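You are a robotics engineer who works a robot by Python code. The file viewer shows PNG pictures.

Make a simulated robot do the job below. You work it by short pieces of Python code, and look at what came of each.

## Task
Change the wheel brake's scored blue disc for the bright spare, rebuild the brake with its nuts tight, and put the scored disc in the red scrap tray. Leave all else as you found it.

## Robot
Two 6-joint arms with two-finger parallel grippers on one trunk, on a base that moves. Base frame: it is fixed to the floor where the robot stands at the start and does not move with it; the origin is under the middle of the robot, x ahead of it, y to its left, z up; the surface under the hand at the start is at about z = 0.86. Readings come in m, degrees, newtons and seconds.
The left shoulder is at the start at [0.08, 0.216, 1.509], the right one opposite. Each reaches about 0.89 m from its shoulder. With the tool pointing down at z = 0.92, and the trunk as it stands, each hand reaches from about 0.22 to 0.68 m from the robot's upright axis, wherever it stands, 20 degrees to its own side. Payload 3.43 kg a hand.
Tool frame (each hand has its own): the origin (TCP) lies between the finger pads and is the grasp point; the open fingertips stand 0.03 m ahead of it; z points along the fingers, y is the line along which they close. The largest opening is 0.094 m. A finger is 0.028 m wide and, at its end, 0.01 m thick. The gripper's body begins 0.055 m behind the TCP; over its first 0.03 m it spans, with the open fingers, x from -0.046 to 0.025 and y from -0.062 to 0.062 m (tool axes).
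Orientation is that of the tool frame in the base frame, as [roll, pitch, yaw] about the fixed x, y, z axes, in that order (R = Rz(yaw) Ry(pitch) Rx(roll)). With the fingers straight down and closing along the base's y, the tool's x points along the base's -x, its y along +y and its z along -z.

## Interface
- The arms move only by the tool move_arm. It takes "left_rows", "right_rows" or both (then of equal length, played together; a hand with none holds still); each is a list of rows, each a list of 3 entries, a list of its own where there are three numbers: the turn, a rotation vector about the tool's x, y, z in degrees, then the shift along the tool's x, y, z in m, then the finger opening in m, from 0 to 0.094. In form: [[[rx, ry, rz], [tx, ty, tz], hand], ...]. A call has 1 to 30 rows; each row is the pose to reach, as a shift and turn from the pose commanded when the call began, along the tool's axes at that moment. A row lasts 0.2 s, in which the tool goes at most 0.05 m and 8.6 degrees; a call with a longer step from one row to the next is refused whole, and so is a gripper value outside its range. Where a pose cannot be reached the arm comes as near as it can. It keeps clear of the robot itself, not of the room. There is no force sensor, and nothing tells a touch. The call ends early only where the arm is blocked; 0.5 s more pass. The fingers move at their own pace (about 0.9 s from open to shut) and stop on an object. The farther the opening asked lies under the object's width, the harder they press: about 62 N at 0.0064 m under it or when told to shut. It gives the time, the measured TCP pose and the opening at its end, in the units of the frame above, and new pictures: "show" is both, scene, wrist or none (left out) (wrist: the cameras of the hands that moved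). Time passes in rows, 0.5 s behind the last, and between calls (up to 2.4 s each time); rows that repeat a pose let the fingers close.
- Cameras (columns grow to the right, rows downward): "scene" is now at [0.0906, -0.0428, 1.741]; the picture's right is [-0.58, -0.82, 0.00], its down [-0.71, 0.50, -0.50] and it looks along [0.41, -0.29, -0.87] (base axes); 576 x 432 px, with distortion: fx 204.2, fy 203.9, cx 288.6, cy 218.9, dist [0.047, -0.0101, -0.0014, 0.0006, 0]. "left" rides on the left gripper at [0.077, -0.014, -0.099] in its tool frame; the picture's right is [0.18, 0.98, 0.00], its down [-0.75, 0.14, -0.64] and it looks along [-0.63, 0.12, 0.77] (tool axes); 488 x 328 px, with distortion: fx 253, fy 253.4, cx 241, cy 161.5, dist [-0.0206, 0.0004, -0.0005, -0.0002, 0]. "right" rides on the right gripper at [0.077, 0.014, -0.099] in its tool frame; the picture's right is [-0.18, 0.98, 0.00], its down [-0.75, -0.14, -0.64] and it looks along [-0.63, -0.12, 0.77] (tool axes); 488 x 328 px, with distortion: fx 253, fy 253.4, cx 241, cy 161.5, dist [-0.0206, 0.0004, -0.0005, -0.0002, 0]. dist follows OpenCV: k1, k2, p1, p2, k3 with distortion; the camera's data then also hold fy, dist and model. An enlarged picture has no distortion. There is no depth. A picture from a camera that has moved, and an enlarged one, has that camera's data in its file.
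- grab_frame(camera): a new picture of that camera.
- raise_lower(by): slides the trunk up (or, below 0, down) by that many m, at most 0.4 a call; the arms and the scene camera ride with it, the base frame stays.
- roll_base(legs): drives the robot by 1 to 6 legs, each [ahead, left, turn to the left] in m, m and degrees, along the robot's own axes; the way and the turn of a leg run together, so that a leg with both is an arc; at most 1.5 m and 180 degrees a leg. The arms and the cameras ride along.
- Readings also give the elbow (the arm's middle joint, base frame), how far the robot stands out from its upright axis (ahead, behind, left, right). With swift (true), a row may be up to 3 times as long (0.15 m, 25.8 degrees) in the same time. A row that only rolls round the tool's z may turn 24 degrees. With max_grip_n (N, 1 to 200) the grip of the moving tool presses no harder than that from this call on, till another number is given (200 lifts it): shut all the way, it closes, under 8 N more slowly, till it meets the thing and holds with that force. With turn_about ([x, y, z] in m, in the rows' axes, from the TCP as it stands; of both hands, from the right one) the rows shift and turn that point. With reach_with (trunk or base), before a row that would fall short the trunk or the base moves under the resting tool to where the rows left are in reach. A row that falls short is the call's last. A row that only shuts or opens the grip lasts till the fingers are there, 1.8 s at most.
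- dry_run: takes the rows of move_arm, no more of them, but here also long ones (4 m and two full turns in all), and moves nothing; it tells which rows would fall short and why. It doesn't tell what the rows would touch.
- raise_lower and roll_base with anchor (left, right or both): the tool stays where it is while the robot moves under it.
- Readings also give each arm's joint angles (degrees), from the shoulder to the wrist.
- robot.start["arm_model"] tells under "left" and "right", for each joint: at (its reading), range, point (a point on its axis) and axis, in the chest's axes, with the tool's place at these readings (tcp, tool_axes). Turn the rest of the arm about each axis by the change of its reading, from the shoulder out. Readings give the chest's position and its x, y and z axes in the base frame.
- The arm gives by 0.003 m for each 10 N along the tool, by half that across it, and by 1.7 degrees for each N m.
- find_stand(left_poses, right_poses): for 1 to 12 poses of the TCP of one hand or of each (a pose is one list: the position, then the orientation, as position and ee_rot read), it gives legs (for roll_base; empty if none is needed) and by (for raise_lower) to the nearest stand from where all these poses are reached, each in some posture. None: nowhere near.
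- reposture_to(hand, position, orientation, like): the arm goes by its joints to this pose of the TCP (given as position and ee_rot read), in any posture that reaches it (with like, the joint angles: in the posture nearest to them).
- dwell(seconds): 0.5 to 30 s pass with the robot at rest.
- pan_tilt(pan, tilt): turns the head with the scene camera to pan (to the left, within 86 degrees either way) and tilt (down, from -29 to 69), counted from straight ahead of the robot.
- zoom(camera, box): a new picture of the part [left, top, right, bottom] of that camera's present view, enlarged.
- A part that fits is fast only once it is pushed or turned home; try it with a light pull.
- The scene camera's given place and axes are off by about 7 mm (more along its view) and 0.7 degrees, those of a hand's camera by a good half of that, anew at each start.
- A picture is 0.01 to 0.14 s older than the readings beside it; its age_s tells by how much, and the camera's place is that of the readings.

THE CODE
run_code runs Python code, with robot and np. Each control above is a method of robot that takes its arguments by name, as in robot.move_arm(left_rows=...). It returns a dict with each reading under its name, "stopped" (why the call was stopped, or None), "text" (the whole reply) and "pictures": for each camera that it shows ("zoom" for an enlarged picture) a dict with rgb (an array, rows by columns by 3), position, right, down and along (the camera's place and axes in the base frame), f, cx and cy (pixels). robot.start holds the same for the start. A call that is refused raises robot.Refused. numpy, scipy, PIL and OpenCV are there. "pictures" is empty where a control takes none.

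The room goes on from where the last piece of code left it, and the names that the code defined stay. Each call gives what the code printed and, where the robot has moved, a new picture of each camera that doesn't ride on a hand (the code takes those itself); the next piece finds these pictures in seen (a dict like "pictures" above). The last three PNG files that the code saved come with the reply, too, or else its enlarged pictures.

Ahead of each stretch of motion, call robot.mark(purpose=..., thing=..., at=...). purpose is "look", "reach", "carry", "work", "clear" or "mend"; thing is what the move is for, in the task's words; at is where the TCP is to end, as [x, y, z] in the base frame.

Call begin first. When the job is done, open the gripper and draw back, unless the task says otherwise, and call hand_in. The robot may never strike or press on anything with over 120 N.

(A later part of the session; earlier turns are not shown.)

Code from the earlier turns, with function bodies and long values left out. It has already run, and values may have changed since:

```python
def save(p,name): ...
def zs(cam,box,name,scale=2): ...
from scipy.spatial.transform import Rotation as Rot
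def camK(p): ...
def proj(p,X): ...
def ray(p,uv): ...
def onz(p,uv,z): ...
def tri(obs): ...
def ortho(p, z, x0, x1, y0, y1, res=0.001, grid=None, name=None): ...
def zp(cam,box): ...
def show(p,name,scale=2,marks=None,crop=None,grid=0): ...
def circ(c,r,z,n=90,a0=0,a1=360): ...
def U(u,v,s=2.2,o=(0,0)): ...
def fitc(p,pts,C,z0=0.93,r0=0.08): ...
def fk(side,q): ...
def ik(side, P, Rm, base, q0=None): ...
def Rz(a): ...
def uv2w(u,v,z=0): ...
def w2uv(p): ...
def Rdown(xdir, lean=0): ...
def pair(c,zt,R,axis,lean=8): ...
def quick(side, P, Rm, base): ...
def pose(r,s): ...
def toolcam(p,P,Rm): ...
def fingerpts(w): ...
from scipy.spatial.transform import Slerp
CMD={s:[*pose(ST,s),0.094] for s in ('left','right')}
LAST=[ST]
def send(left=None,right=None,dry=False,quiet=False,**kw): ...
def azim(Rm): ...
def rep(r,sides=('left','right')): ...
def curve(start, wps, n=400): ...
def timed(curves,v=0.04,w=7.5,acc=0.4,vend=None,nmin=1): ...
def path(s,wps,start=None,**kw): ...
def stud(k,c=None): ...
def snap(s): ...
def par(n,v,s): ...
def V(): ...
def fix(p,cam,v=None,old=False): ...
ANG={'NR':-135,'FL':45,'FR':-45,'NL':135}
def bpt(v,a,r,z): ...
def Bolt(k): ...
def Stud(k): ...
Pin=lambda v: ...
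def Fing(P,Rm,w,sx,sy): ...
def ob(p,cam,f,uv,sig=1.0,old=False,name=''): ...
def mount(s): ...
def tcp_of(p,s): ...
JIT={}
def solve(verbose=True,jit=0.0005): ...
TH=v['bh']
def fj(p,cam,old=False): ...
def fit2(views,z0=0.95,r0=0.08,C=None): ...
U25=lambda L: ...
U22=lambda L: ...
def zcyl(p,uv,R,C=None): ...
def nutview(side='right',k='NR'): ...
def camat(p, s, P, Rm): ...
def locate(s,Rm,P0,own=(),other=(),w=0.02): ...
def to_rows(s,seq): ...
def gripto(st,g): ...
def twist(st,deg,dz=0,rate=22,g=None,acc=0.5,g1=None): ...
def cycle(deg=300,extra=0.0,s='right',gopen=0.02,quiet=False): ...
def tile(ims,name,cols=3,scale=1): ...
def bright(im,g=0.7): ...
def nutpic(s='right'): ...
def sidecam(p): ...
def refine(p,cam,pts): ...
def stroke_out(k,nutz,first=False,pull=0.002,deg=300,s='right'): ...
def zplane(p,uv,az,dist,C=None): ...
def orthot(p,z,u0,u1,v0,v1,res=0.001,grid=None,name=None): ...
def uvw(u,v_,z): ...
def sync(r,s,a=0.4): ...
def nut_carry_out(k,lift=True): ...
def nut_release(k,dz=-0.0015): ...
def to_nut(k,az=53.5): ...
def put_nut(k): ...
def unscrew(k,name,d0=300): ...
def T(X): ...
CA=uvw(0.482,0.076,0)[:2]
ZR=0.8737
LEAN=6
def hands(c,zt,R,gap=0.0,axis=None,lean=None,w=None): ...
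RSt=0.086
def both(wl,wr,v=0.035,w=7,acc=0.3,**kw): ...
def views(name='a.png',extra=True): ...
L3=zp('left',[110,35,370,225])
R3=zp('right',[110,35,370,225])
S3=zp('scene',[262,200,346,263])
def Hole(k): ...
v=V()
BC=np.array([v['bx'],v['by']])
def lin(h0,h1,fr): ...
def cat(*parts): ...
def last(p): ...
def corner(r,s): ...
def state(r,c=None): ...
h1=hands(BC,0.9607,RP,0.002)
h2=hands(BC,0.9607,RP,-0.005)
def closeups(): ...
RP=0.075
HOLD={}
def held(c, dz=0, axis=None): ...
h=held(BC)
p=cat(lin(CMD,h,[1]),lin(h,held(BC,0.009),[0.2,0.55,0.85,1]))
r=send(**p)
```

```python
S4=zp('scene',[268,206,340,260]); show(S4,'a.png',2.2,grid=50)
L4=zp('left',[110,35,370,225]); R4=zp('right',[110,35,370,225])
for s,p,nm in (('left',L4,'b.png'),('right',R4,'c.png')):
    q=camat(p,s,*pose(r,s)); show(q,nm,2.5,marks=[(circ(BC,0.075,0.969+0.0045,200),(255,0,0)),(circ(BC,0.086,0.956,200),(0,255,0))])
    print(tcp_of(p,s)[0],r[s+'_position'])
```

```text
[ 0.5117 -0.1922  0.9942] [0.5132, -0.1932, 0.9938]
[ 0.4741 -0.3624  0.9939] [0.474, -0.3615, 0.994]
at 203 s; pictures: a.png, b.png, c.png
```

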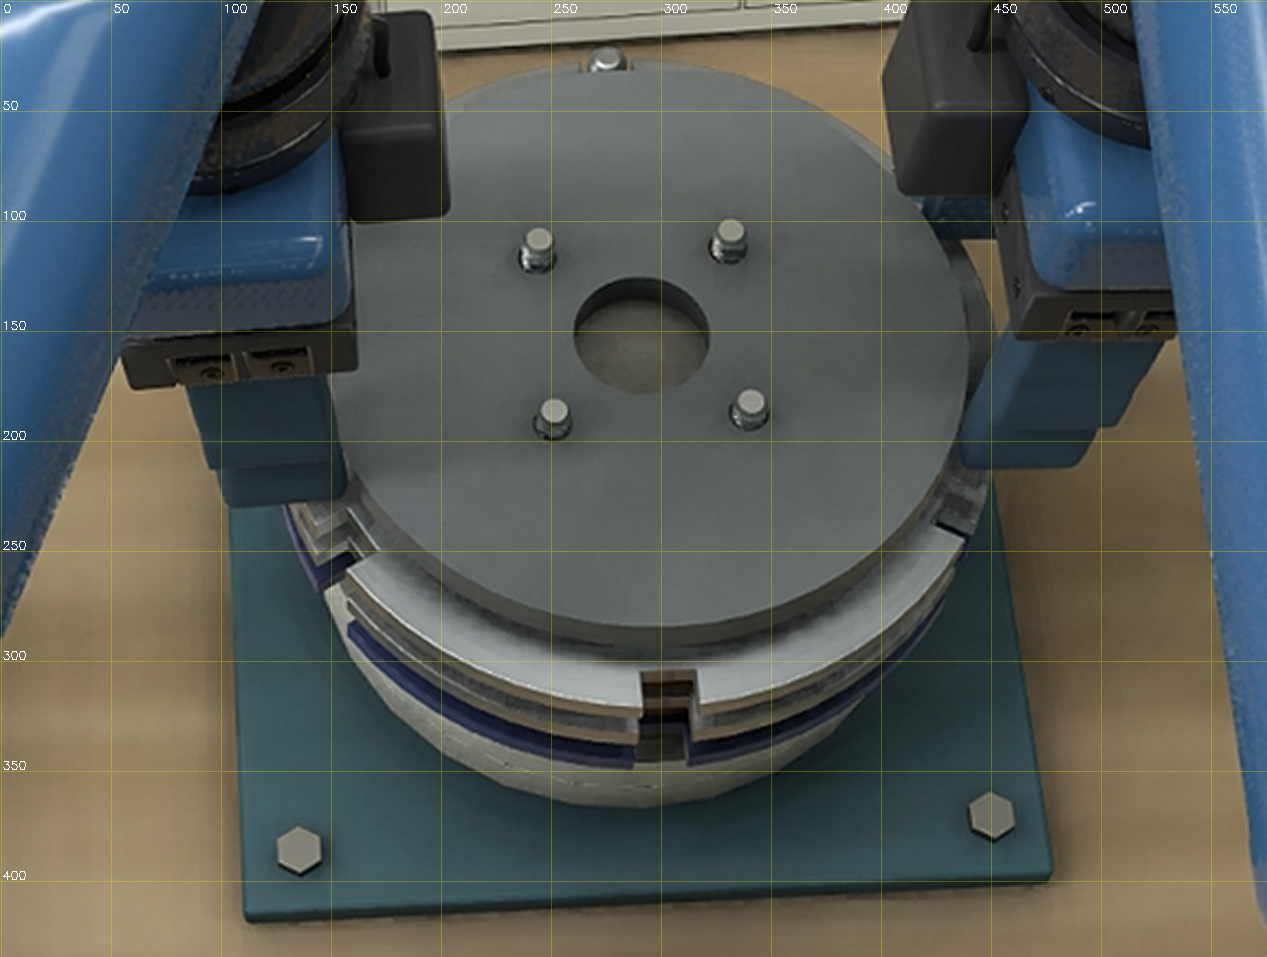

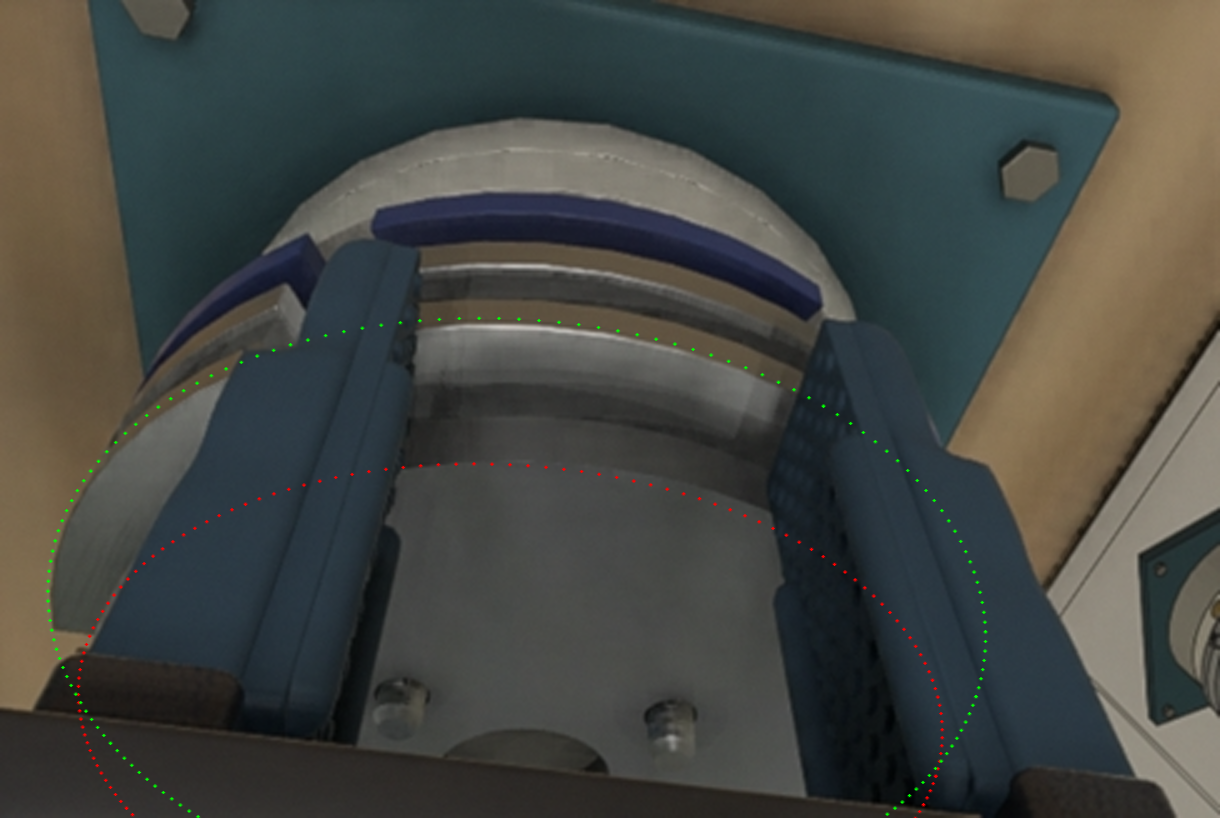

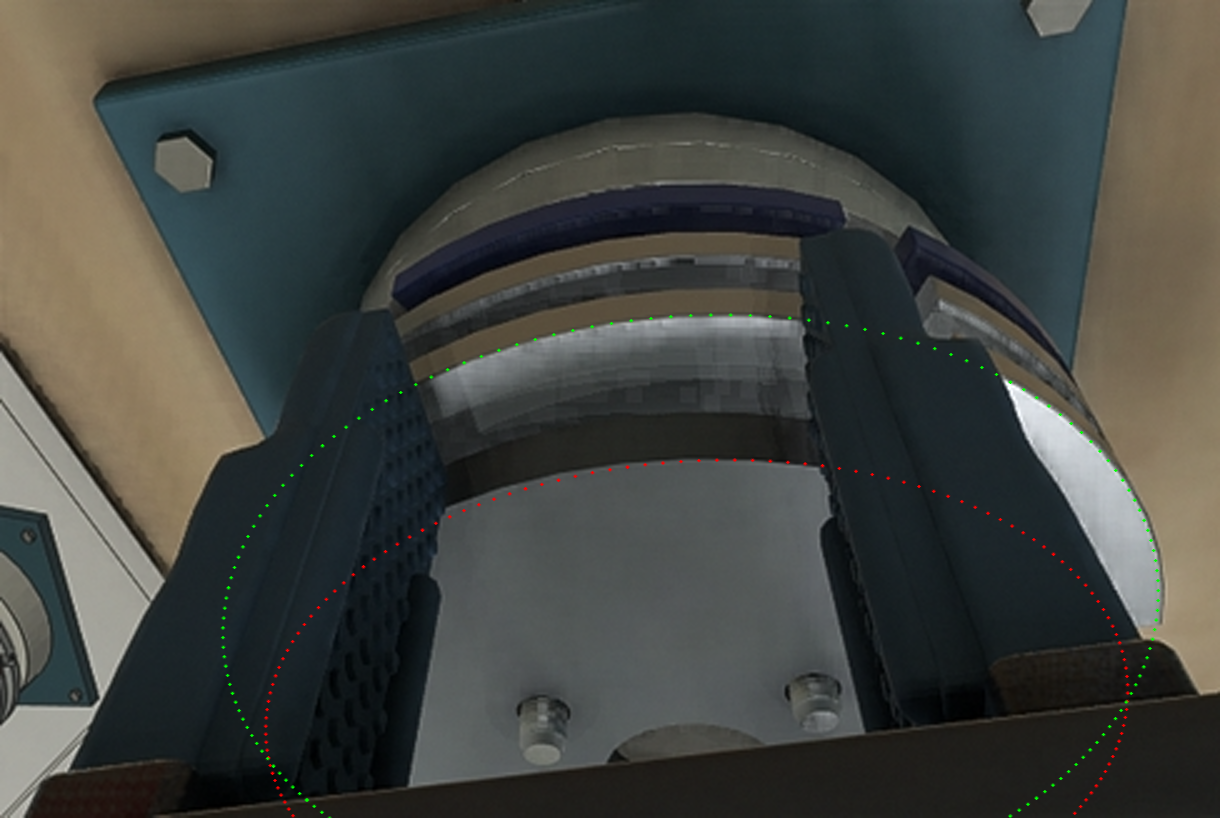

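```python
robot.mark(purpose='mend',thing='top plate',at=hands(BC,0.9607,RP,-0.0058,w=0.068)['right'][0].tolist())
def setw(h,w): return {s:(h[s][0],h[s][1],w) for s in h}
def one(h): return {s:[h[s]] for s in h}
h0=held(BC,0); hg=hands(BC,0.9607,RP,-0.0068,w=0.068)
p=cat(lin(CMD,h0,[0.35,0.75,1]),one(setw(h0,0.084)),lin(setw(h0,0.084),setw(hg,0.084),[0.5,0.85,1]),one(hg))
r=send(**p); state(r); CU=closeups(); zs('scene',[268,206,340,260],'b.png')
```

```text
t205.6 left [ 0.5109 -0.1949  0.9879] az 77.7 err mm [ 1.2  6.9 -1.2] deg [ 1.02 -0.02  0.26] grip 0.0702 q [-26.2, 15.7, 0.0, 92.3, 4.7, -105.8, -61.9] chest 1.4698
t205.6 right [ 0.4747 -0.3568  0.9874] az 257.4 err mm [-1.4 -4.5 -1.7] deg [-1.53  0.04 -0.05] grip 0.0693 q [-4.8, 8.8, 0.0, 101.8, 5.0, -109.9, -83.7] chest 1.4698
left corner uvz [ -0.3  67.5 959.2] cmd [  0.   60.1 960.7] lean 5.0 roll -0.2 az 90.3 w 0.0702
right corner uvz [ -0.2 -65.5 958.6] cmd [ -0.  -60.1 960.7] lean 4.5 roll -0.3 az 270.0 w 0.0693
at 206 s; pictures: scene, a.png, b.png
```

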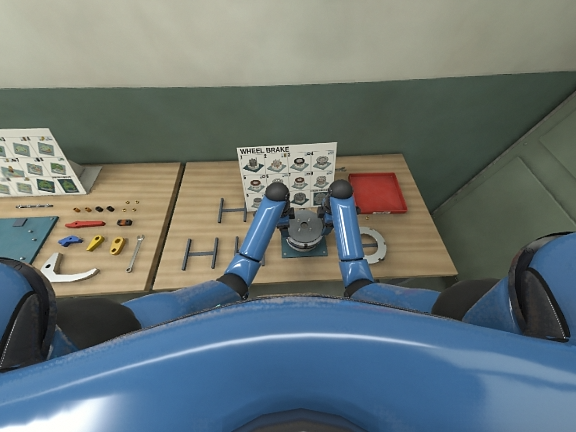

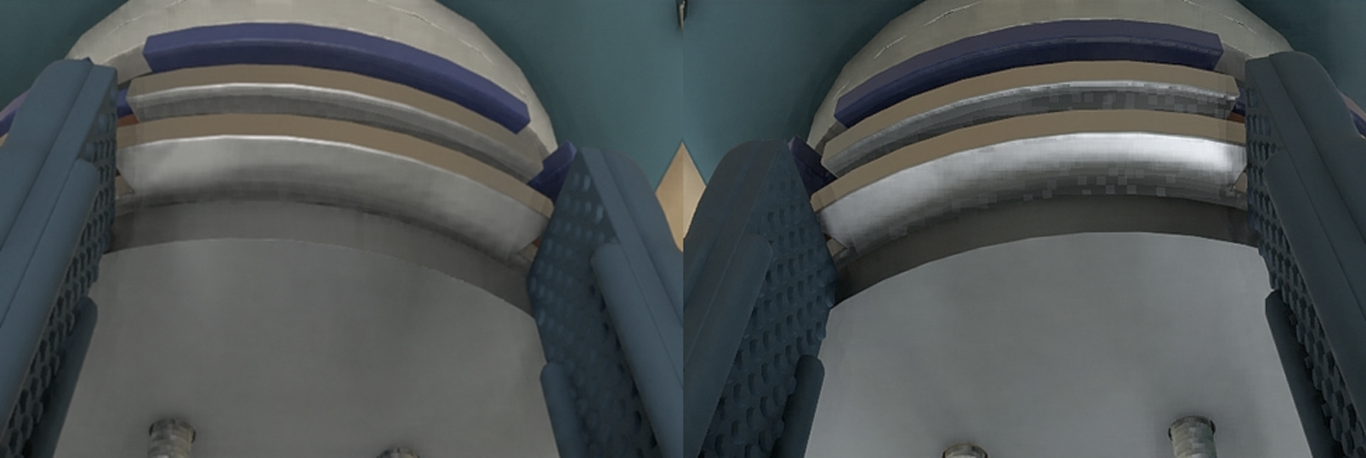

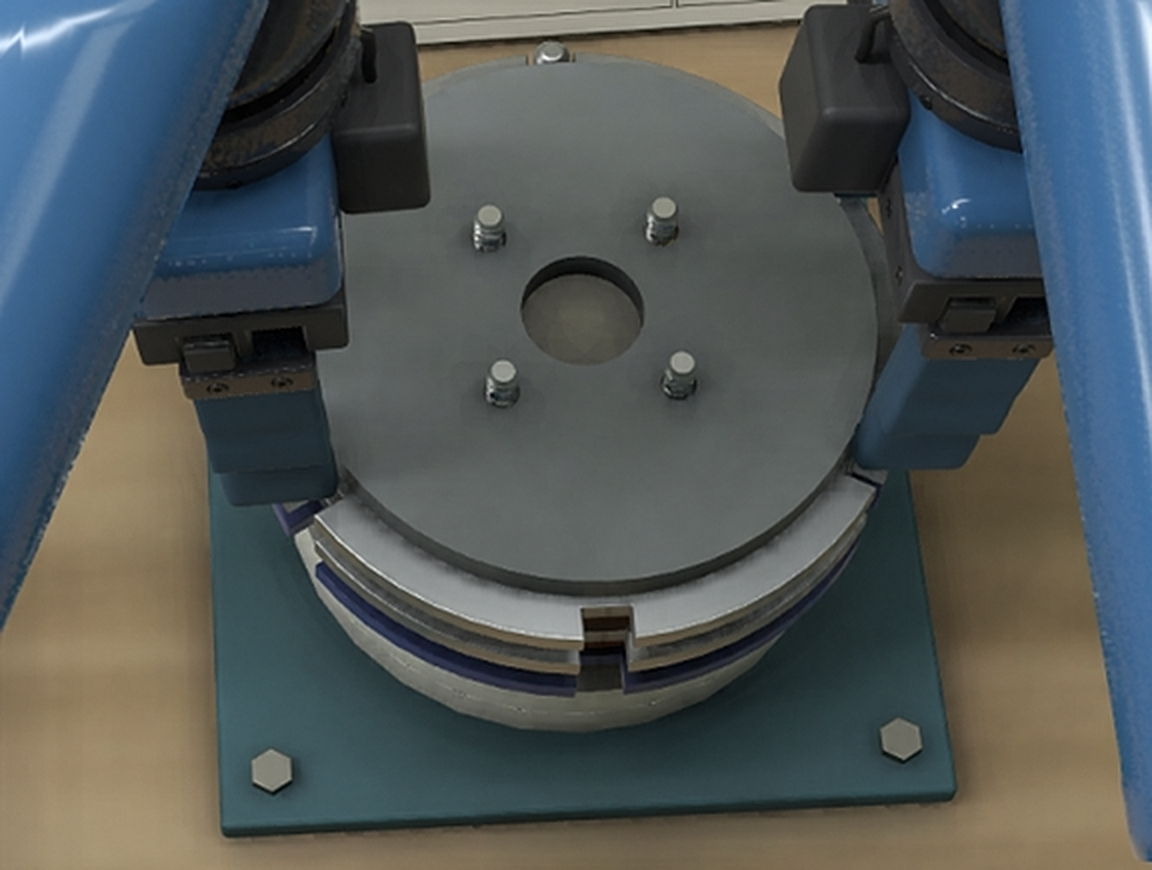

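```python
HOLD.update(zt=0.9607,R=RP,gap=-0.0068,w=0.068)
def held(c,dz=0,axis=None): return hands(c,HOLD['zt']+dz,HOLD['R'],HOLD['gap'],axis,w=HOLD['w'])
def off(c,du,dv): return np.array(c)+uvw(du,dv,0)[:2]
robot.mark(purpose='carry',thing='top plate',at=hands(CA,ZR+0.002,RP,-0.005)['right'][0].tolist())
p=lin(CMD,held(off(BC,0,-0.0005),0.012),[0.15,0.45,0.8,1])
r=send(**p); state(r); CU2=closeups(); zs('scene',[268,206,340,260],'b.png')
```

```text
t206.9 left [ 0.5112 -0.1957  0.9983] az 77.7 err mm [ 1.6  6.6 -2.8] deg [ 1.43 -0.01  0.25] grip 0.07 q [-26.4, 16.3, 0.0, 93.4, 4.5, -107.9, -61.6] chest 1.4688
t206.9 right [ 0.4763 -0.3568  0.9985] az 257.4 err mm [ 0.3 -4.  -2.6] deg [-1.19  0.16 -0.03] grip 0.0692 q [-4.7, 9.3, 0.0, 102.9, 5.2, -111.8, -83.6] chest 1.4688
left corner uvz [  0.1  67.  969.5] cmd [ -0.   59.6 972.7] lean 4.6 roll -0.3 az 90.3 w 0.07
right corner uvz [  1.2 -65.  969.8] cmd [ -0.  -60.6 972.7] lean 4.8 roll -0.1 az 270.0 w 0.0692
at 207 s; pictures: scene, a.png, b.png
```

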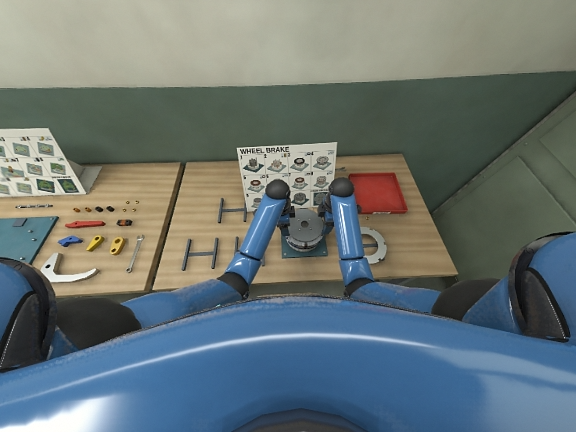

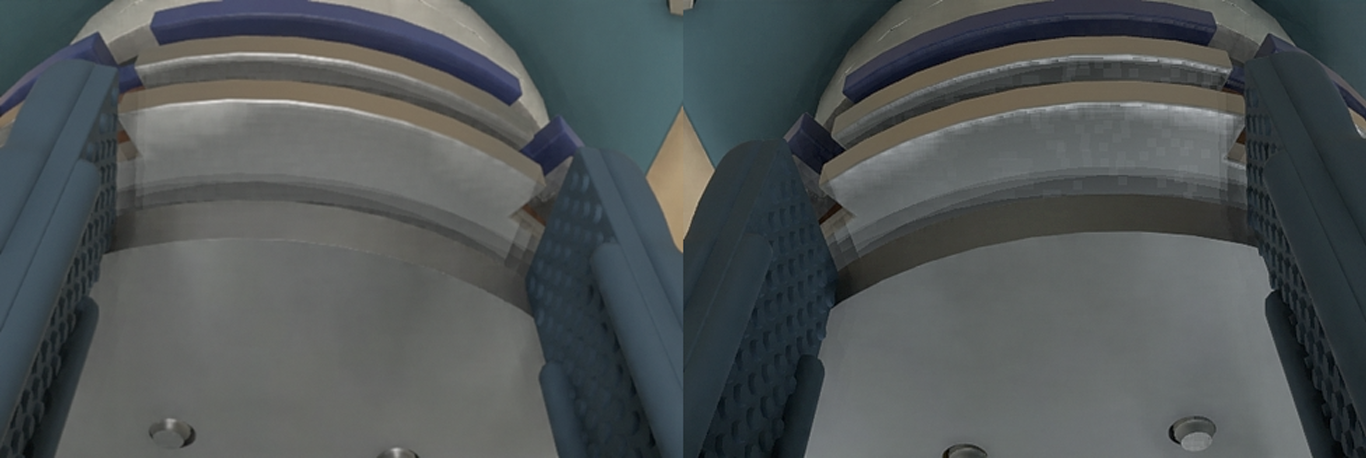

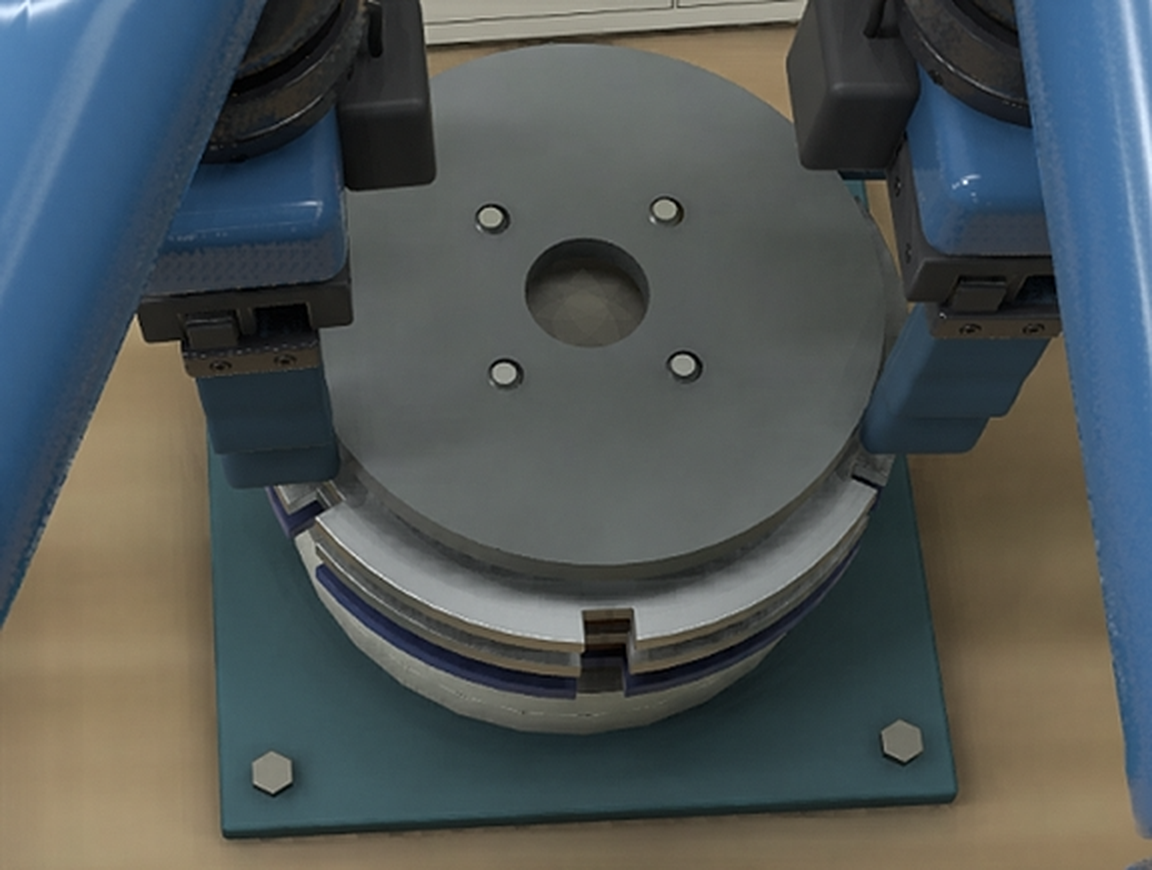

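```python
def carry(wps,v=0.03,acc=0.25,w=5):
    # wps: (centre, fingertip z, axis); both hands keep their spacing exactly
    hl,hr=CMD['left'],CMD['right']; kl=hl[0]+hl[1]@np.array([-0.014,0,0.03]); kr=hr[0]+hr[1]@np.array([-0.014,0,0.03])
    m=(kl+kr)/2; ax0=np.degrees(np.arctan2(*(kl-kr)[[1,0]]))-90
    W=[(np.array([c[0],c[1],z]),Rz(TH if ax is None else ax),0) for c,z,ax in wps]
    seq=timed([curve([m,Rz(ax0),0],W)],v=v,w=w,acc=acc)[0]; out={}
    for s in CMD:
        rel=Rz(-ax0)@(CMD[s][0]-m); relR=Rz(-ax0)@CMD[s][1]
        out[s]=[(P+Q@rel,Q@relR,CMD[s][2]) for P,Q,_ in seq]
    return out
def cuv(u,v_): return uvw(u,v_,0)[:2]
c0=off(BC,0,-0.0005)
p=carry([(c0,0.989,None),(cuv(0.535,-0.12),0.998,None),(cuv(0.50,0.01),0.996,None),(cuv(0.484,0.068),0.955,None),(off(CA,0,-0.001),0.91,None),(off(CA,0,-0.001),ZR+0.0045+0.002,None)])
print(len(p['left'])); print(np.round([T(q[0])[0] for q in p['right']],3))
send(**p,dry=True)
```

```text
16
[[ 0.541 -0.241  1.006]
 [ 0.541 -0.241  1.017]
 [ 0.539 -0.225  1.024]
 [ 0.536 -0.2    1.026]
 [ 0.529 -0.172  1.026]
 [ 0.522 -0.144  1.026]
 [ 0.514 -0.116  1.026]
 [ 0.506 -0.089  1.025]
 [ 0.498 -0.061  1.024]
 [ 0.491 -0.036  1.013]
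 [ 0.486 -0.015  0.994]
 [ 0.483 -0.005  0.968]
 [ 0.482 -0.002  0.943]
 [ 0.482 -0.002  0.924]
 [ 0.482 -0.002  0.913]
 [ 0.482 -0.002  0.909]]
left hand would fall short: row 7, 8, 9, 10 (row 7: joint 5 at its end (1 is at the shoulder); short by 0.03 m and 0.0 degrees; another posture of the arm reaches the last pose; with reach_with the robot looks for a place from which the rows are in reach)
right hand would fall short: row 3, 4 (row 3: joint 5 at its end (1 is at the shoulder); short by 0.01 m and 0.0 degrees; no clear posture reaches the last pose from here; it does with the base 0.071 m ahead and 0.071 to the left; it does with the tool turned by [16.0, -25.0, -2.0] degrees about the base axes; with reach_with the robot looks for a place from which the rows are in reach)
at 207 s; pictures: scene
```

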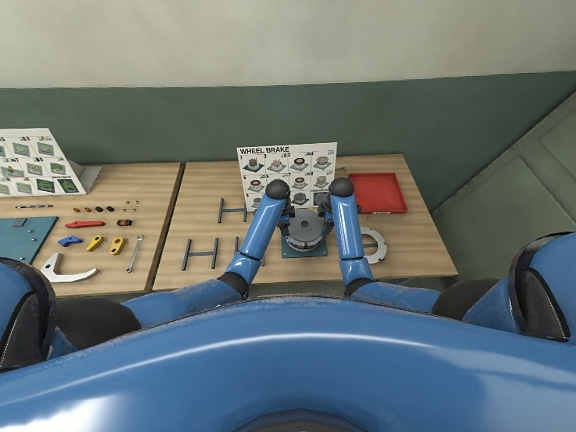

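```python
def check(p,cz,step=1):
    cp=LAST[0]['chest position']; base=(cp[0],cp[1],-12.9,cz); out={}
    for s in p:
        q=np.array(LAST[0][s+'_joint angles']); Q=[];E=0
        for P,Rm,g in p[s][::step]+[p[s][-1]]:
            q,e,ea=ik(s,P,Rm,base,q); Q.append(q); E=max(E,e)
        Q=np.array(Q); out[s]='wrist %.1f elbow %.1f q7 %.0f..%.0f err %.4f'%(Q[:,5].min(),Q[:,3].min(),Q[:,6].min(),Q[:,6].max(),E)
    print(cz,out)
for cz in (1.469,1.494,1.508): check(p,cz)
p2=carry([(c0,0.989,None),(cuv(0.543,-0.12),0.997,None),(cuv(0.535,0.015),0.995,None),(cuv(0.497,0.069),0.945,None),(off(CA,0,-0.001),0.905,None),(off(CA,0,-0.001),ZR+0.0045+0.002,None)])
for cz in (1.469,1.494,1.508): check(p2,cz)
```

```text
1.469 {'left': 'wrist -115.0 elbow 94.5 q7 -95..-61 err 0.0048', 'right': 'wrist -115.0 elbow 81.8 q7 -83..-51 err 0.0013'}
1.494 {'left': 'wrist -113.2 elbow 91.1 q7 -96..-61 err 0.0000', 'right': 'wrist -111.4 elbow 76.9 q7 -83..-51 err 0.0000'}
1.508 {'left': 'wrist -110.7 elbow 89.0 q7 -96..-62 err 0.0000', 'right': 'wrist -109.0 elbow 73.8 q7 -84..-52 err 0.0000'}
1.469 {'left': 'wrist -115.0 elbow 94.5 q7 -95..-61 err 0.0026', 'right': 'wrist -115.0 elbow 81.8 q7 -83..-51 err 0.0007'}
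1.494 {'left': 'wrist -112.0 elbow 91.1 q7 -96..-61 err 0.0000', 'right': 'wrist -111.1 elbow 76.9 q7 -83..-51 err 0.0000'}
1.508 {'left': 'wrist -109.6 elbow 89.0 q7 -96..-62 err 0.0000', 'right': 'wrist -108.7 elbow 73.8 q7 -84..-52 err 0.0000'}
at 207 s; pictures: none, as the robot has not moved
```

```python
def trunk(by):
    r=robot.raise_lower(by=by); LAST[0]=r
    for s in CMD: CMD[s][0]=CMD[s][0]+[0,0,by]
    if r['stopped']: print(r['stopped'])
    print('chest',r['chest position'],r['trunk travel left (down, up)']); return r
r=trunk(0.028); state(r); CU3=closeups()
p=carry([(cuv(0.543,-0.12),0.9995,None),(cuv(0.53,0.015),0.996,None),(cuv(0.495,0.069),0.945,None),(off(CA,0,-0.001),0.905,None),(off(CA,0,-0.001),ZR+0.0045+0.002,None)])
check(p,r['chest position'][2]); send(**p,dry=True)
```

```text
chest [0.0439, -0.0886, 1.4919] [-0.825, 0.015]
left corner uvz [  0.7  66.  997.5] cmd [  -0.    59.6 1000.7] lean 4.6 roll -0.3 az 90.3 w 0.0699
right corner uvz [  1.1 -67.2 996.9] cmd [  -0.   -60.6 1000.7] lean 4.8 roll -0.1 az 270.0 w 0.0692
1.4919 {'left': 'wrist -112.7 elbow 94.9 q7 -95..-62 err 0.0000', 'right': 'wrist -112.7 elbow 77.5 q7 -82..-51 err 0.0000'}
every row is in reach
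at 208 s; pictures: scene, a.png
```

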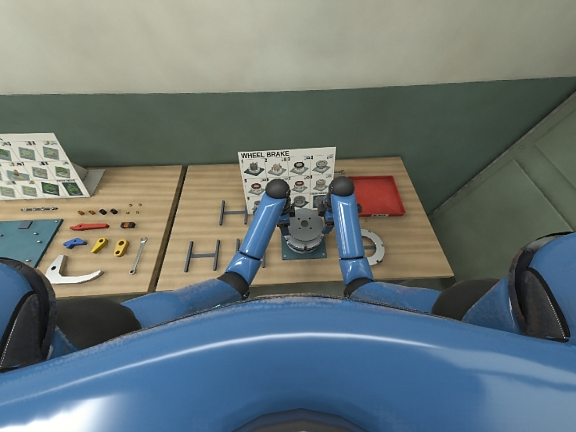

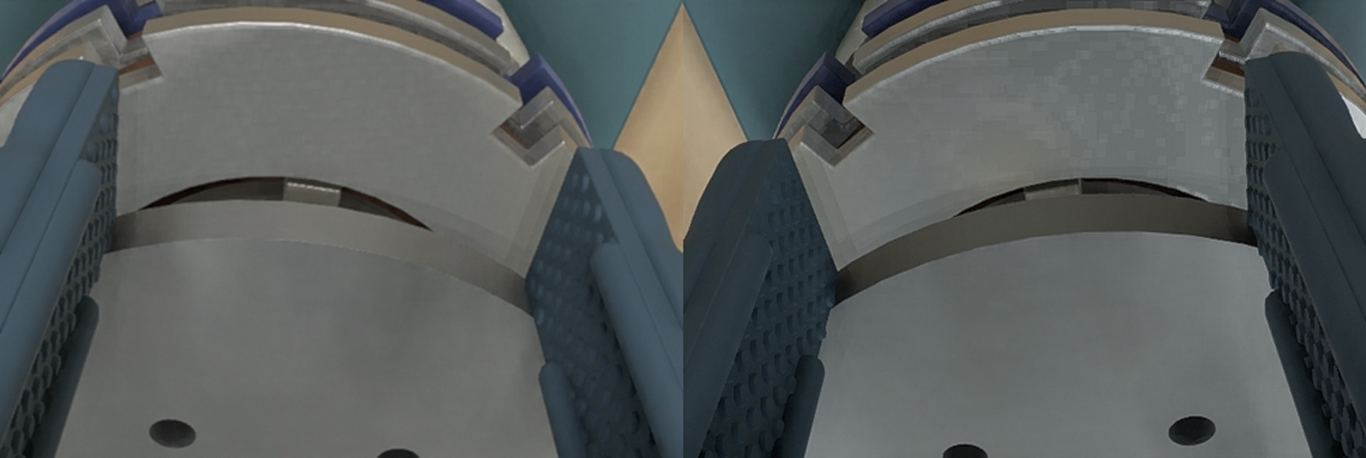

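```python
p=carry([(cuv(0.543,-0.12),0.9995,None),(cuv(0.53,0.015),0.996,None),(cuv(0.495,0.069),0.945,None),(off(CA,0,0),0.905,None),(off(CA,0,0),ZR+0.002,None)],acc=0.2)
r=send(**p); state(r,CA); CU=closeups(); zs('scene',[205,215,300,286],'b.png')
```

```text
t211.5 left [0.5044 0.0485 0.9026] az 77.7 err mm [ 0.6  4.1 -1.5] deg [ 1.11 -0.55  0.31] grip 0.0694 q [6.6, -2.3, 0.0, 95.2, 4.8, -93.3, -95.8] chest 1.4928
t211.5 right [ 0.4684 -0.1126  0.9033] az 257.4 err mm [-1.8 -6.5 -0.8] deg [-1.13  0.46  0.  ] grip 0.0693 q [-38.3, 13.2, 0.0, 76.3, 4.0, -86.7, -52.0] chest 1.4928
left corner uvz [ -0.   64.8 873.9] cmd [  0.   60.1 875.7] lean 4.8 roll 0.3 az 90.3 w 0.0694
right corner uvz [ -0.4 -67.4 874.6] cmd [ -0.  -60.1 875.7] lean 4.8 roll 0.2 az 270.0 w 0.0693
at 212 s; pictures: scene, a.png, b.png
```

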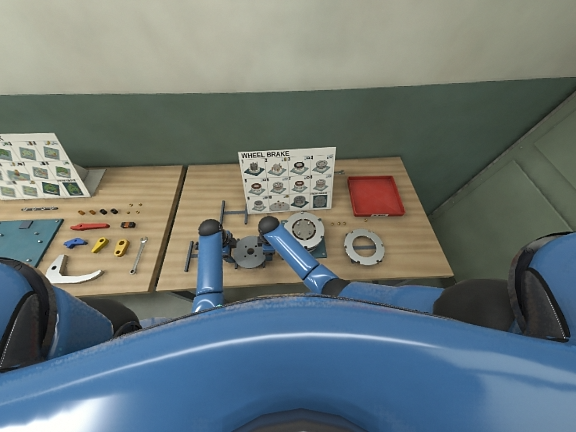

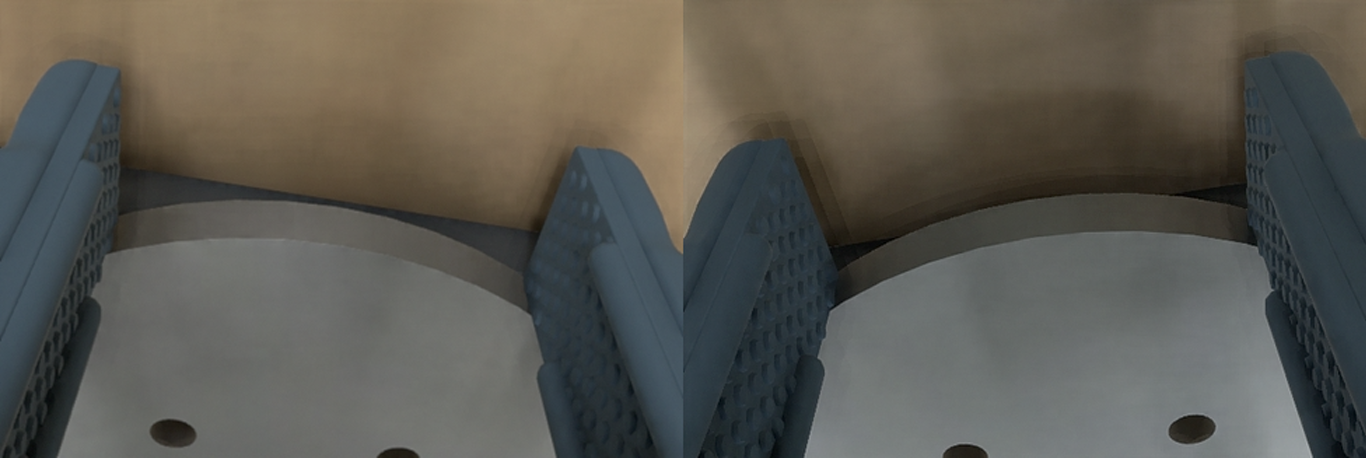

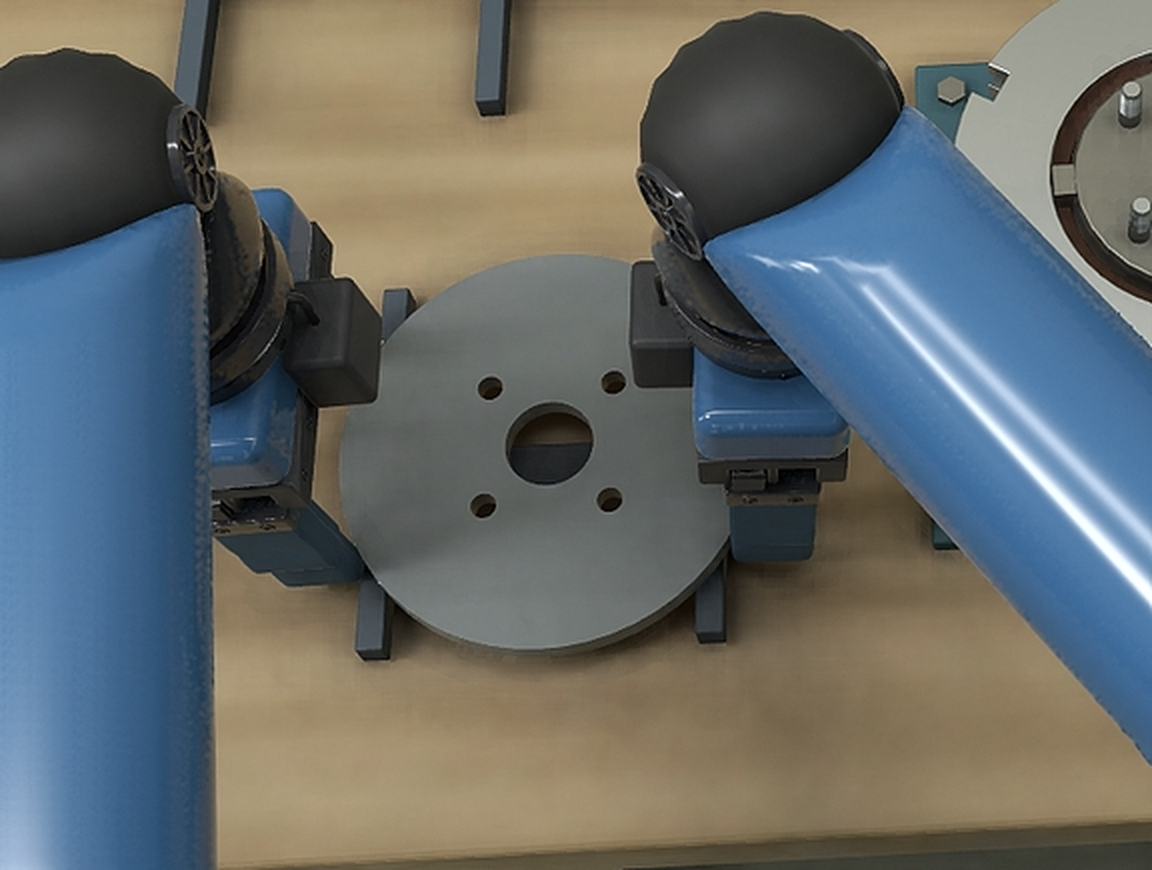

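```python
def hd(c,zt,d,w,axis=None,lean=None):
    pp=pair(c,zt,d,TH if axis is None else axis,LEAN if lean is None else lean); return {s:(pp[s][0],pp[s][1],w) for s in pp}
def transit(hs,v=0.042,acc=0.35,w=7,start=None):
    start=start or CMD
    a,b=timed([curve(list(start[s]),[h[s] for h in hs]) for s in ('left','right')],v=v,w=w,acc=acc); return {'left':a,'right':b}
def dcon(R,w): return np.sqrt(R*R-(w/2)**2)
def release(c,zt,d,w,axis=None): return lin(CMD,hd(c,zt,d,w,axis),[0.2,0.55,0.9,1][:3]+[1])
def A_to_brake(z0,d0,zt,d1,w1,wrel):
    # let go at the first rest, then over the brake to beside the next disc
    rel=lin(CMD,hd(CA,z0+0.001,d0,wrel),[0.2,0.6,1])
    return cat(rel,transit([hd(CA,z0+0.025,d0+0.004,wrel),hd(cuv(0.495,0.072),max(0.955,z0+0.04),0.092,w1),hd(cuv(0.53,0.02),0.994,0.094,w1),hd(cuv(0.543,-0.125),0.995,0.097,w1),hd(BC,0.975,max(d1,0.096),w1),hd(BC,zt,d1,w1)],start=last(rel)))
ZS3=0.9497
robot.mark(purpose='reach',thing='top steel disc',at=hd(BC,0.9485,0.09,0.066)['right'][0].tolist())
p=A_to_brake(ZR+0.002,0.078,0.9485,0.090,0.066,0.068); check(p,1.493,2); print(len(p['left'])); print(np.round([T(q[0]+q[1]@[-0.014,0,0.03])[0] for q in p['right']],3))
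```

```text
1.493 {'left': 'wrist -112.1 elbow 89.2 q7 -99..-66 err 0.0000', 'right': 'wrist -110.7 elbow 76.2 q7 -88..-52 err 0.0000'}
15
[[ 0.482  0.012  0.876]
 [ 0.482  0.005  0.876]
 [ 0.482 -0.002  0.877]
 [ 0.482 -0.003  0.885]
 [ 0.482 -0.007  0.908]
 [ 0.49  -0.015  0.943]
 [ 0.507 -0.034  0.974]
 [ 0.526 -0.063  0.992]
 [ 0.535 -0.103  0.994]
 [ 0.539 -0.144  0.995]
 [ 0.542 -0.185  0.995]
 [ 0.543 -0.226  0.995]
 [ 0.542 -0.258  0.978]
 [ 0.541 -0.257  0.957]
 [ 0.541 -0.253  0.948]]
at 212 s; pictures: none, as the robot has not moved
```

```python
r=send(**p); state(r); S5=zp('scene',[268,206,340,260]); show(S5,'b.png',2.2,grid=50); CU=closeups()
SA5=zp('scene',[222,228,278,274]); show(SA5,'c.png',1.6)
```

```text
t215.0 left [ 0.5165 -0.1719  0.9776] az 77.5 err mm [0.3 0.7 0.7] deg [-0.29  0.07  0.08] grip 0.0661 q [-22.8, 12.8, 0.0, 90.0, 5.9, -100.5, -65.6] chest 1.4924
t215.0 right [ 0.4709 -0.3824  0.9755] az 257.5 err mm [ 1.3 -0.9 -1.4] deg [-0.25  0.26  0.1 ] grip 0.0661 q [-0.7, 7.9, 0.0, 96.2, 6.0, -104.2, -88.2] chest 1.4924
left corner uvz [  0.2  90.6 949.3] cmd [  0.   90.  948.5] lean 6.3 roll -0.0 az 90.1 w 0.0661
right corner uvz [  1.4 -90.7 947. ] cmd [  0.  -90.  948.5] lean 5.7 roll 0.2 az 270.1 w 0.0661
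at 215 s; pictures: scene, b.png, a.png, c.png
```

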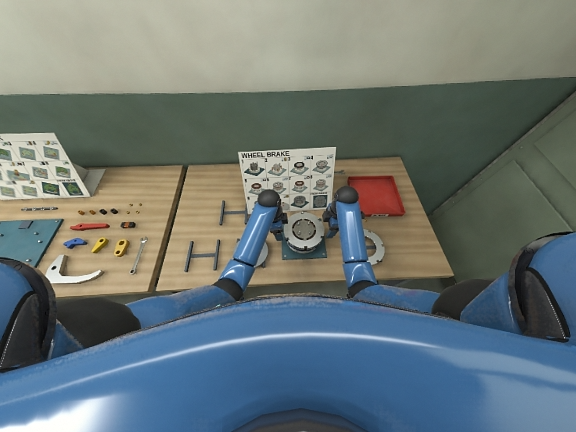

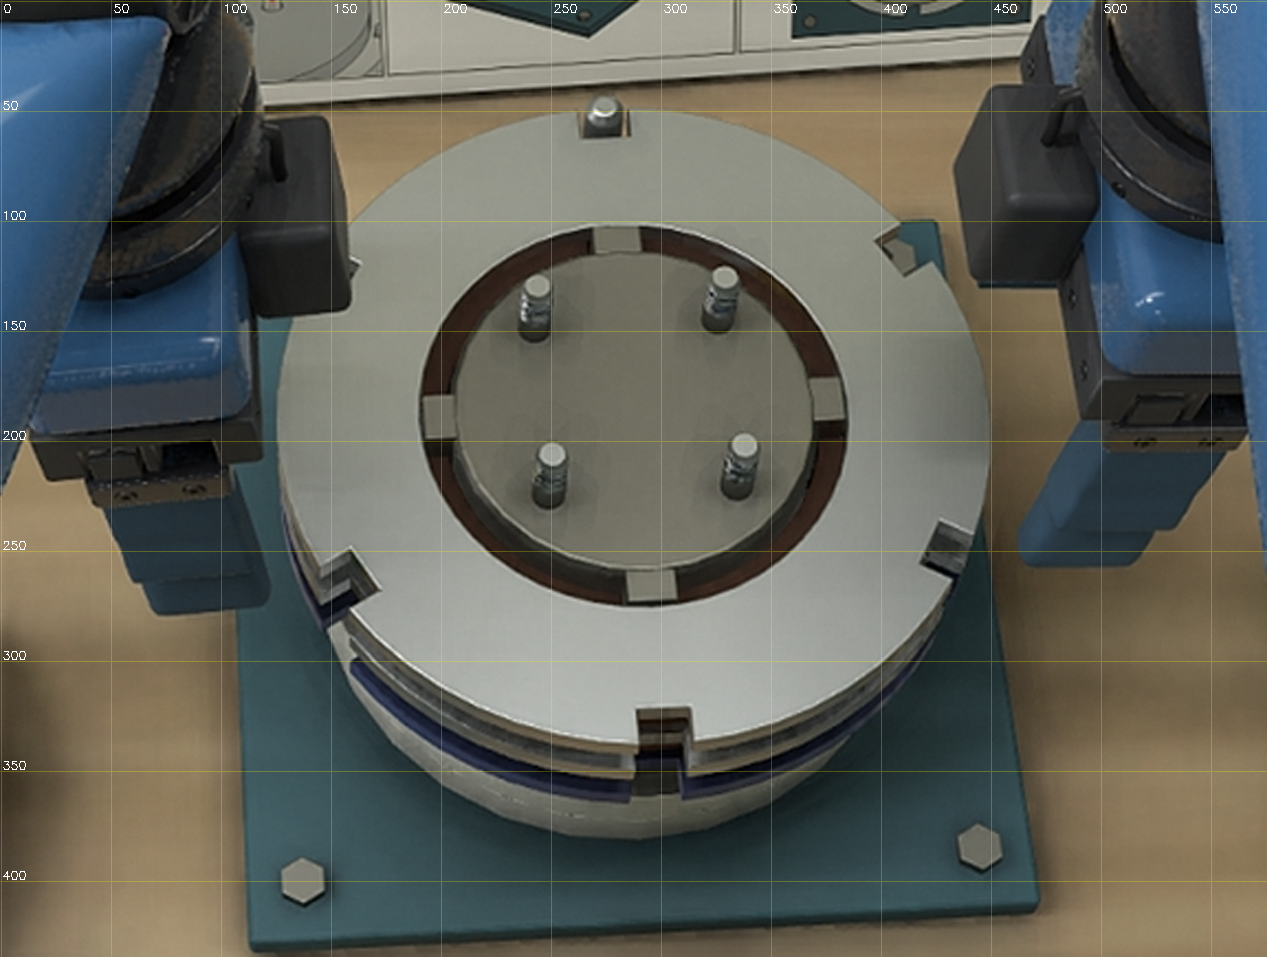

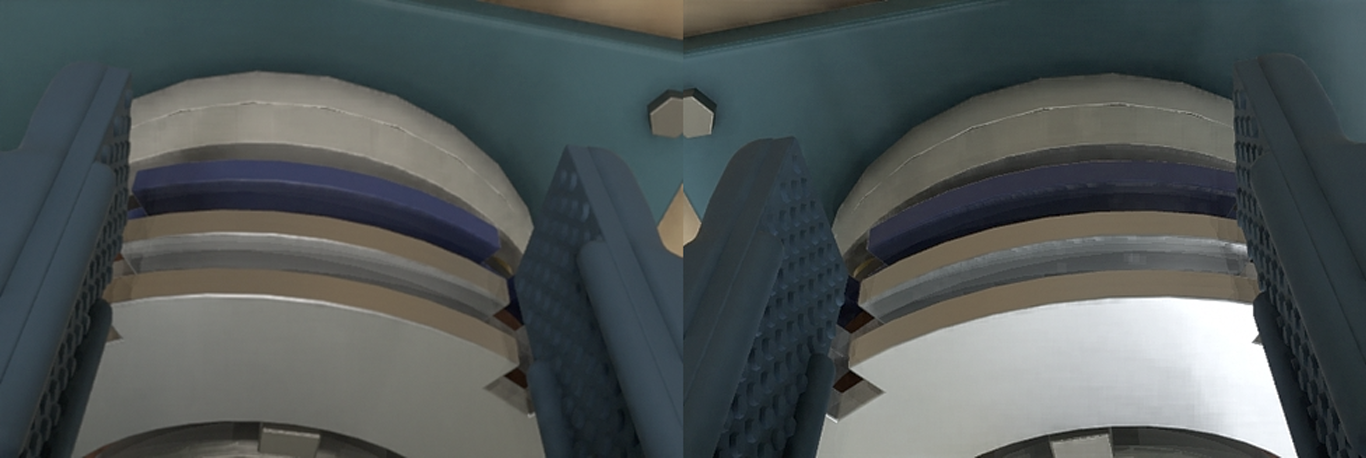

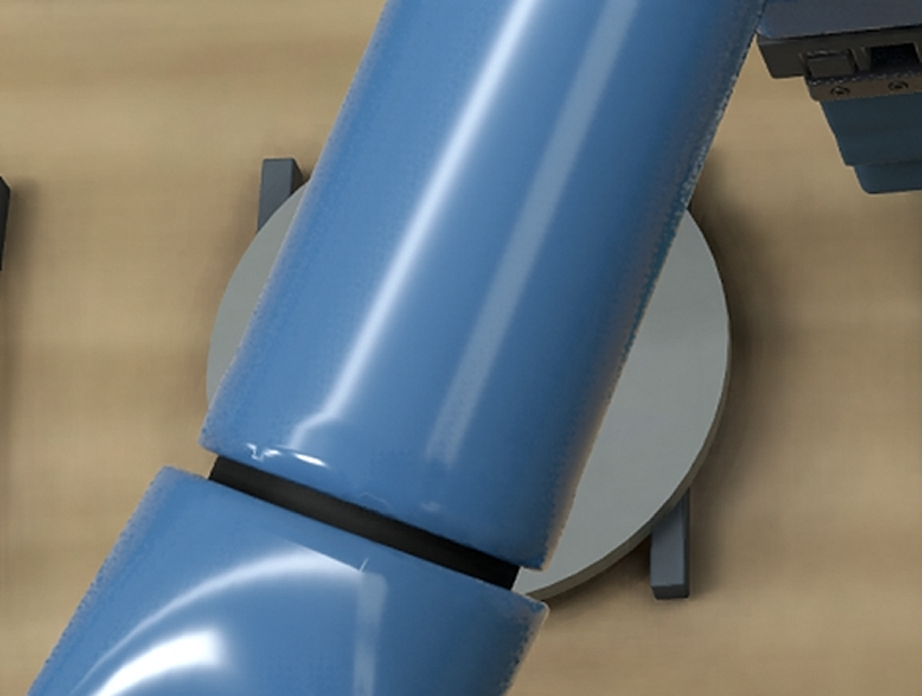

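```python
for s in CMD: sync(r,s,0.6)
def grip(c,zt,R,w0,w1,pre,axis=None):
    d=dcon(R,w1+0.002)-pre; HOLD.update(zt=zt,d=d,w=w1,R=R)
    h1=hd(c,zt,dcon(R,w0)+0.001,w0,axis); h2=hd(c,zt,d,w0,axis)
    return cat(lin(CMD,h1,[0.5,1]),lin(h1,h2,[0.6,1]),one(setw(h2,w1)))
def held(c,z,axis=None): return hd(c,z,HOLD['d'],HOLD['w'],axis)
p=grip(BC,0.9485,RSt,0.066,0.056,0.0058)
r=send(**p); state(r); CU=closeups()
robot.mark(purpose='carry',thing='top steel disc',at=held(CA,ZR+0.009)['right'][0].tolist())
r=send(**lin(CMD,held(BC,0.9485+0.016),[0.12,0.4,0.8,1])); state(r); CU2=closeups()
tile([bright(x['rgb'],.8) for x in CU+CU2],'a.png',2,1.3); S6=zp('scene',[268,206,340,260]); show(S6,'b.png',2)
```

```text
t216.6 left [ 0.5142 -0.1827  0.9761] az 77.7 err mm [ 1.2  4.3 -0.8] deg [0.73 0.04 0.26] grip 0.0569 q [-24.4, 13.7, 0.0, 88.6, 5.0, -100.0, -63.9] chest 1.4924
t216.6 right [ 0.4704 -0.3706  0.9769] az 257.3 err mm [-2.4 -3.5  0. ] deg [-1.03  0.43 -0.1 ] grip 0.0565 q [-2.7, 7.8, 0.0, 96.5, 5.0, -104.3, -86.2] chest 1.4924
left corner uvz [  0.2  80.  947.5] cmd [ -0.   75.2 948.5] lean 5.3 roll -0.2 az 90.3 w 0.0569
right corner uvz [ -1.6 -79.7 948.2] cmd [ -0.  -75.2 948.5] lean 4.9 roll 0.2 az 269.9 w 0.0565
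t217.7 left [ 0.5141 -0.1832  0.9888] az 77.6 err mm [ 1.1  3.8 -4.1] deg [1.04 0.08 0.15] grip 0.0568 q [-24.6, 14.1, 0.0, 90.4, 4.8, -102.6, -63.7] chest 1.4915
t217.7 right [ 0.4724 -0.371   0.99  ] az 257.1 err mm [-0.4 -3.9 -2.9] deg [-1.2   0.58 -0.29] grip 0.0564 q [-2.8, 8.1, 0.0, 98.8, 5.0, -106.8, -85.8] chest 1.4915
left corner uvz [  0.2  79.7 960.1] cmd [ -0.   75.2 964.5] lean 5.0 roll -0.3 az 90.2 w 0.0568
right corner uvz [  0.4 -79.7 961.2] cmd [ -0.  -75.2 964.5] lean 4.7 roll 0.3 az 269.7 w 0.0564
at 218 s; pictures: scene, a.png, b.png
```

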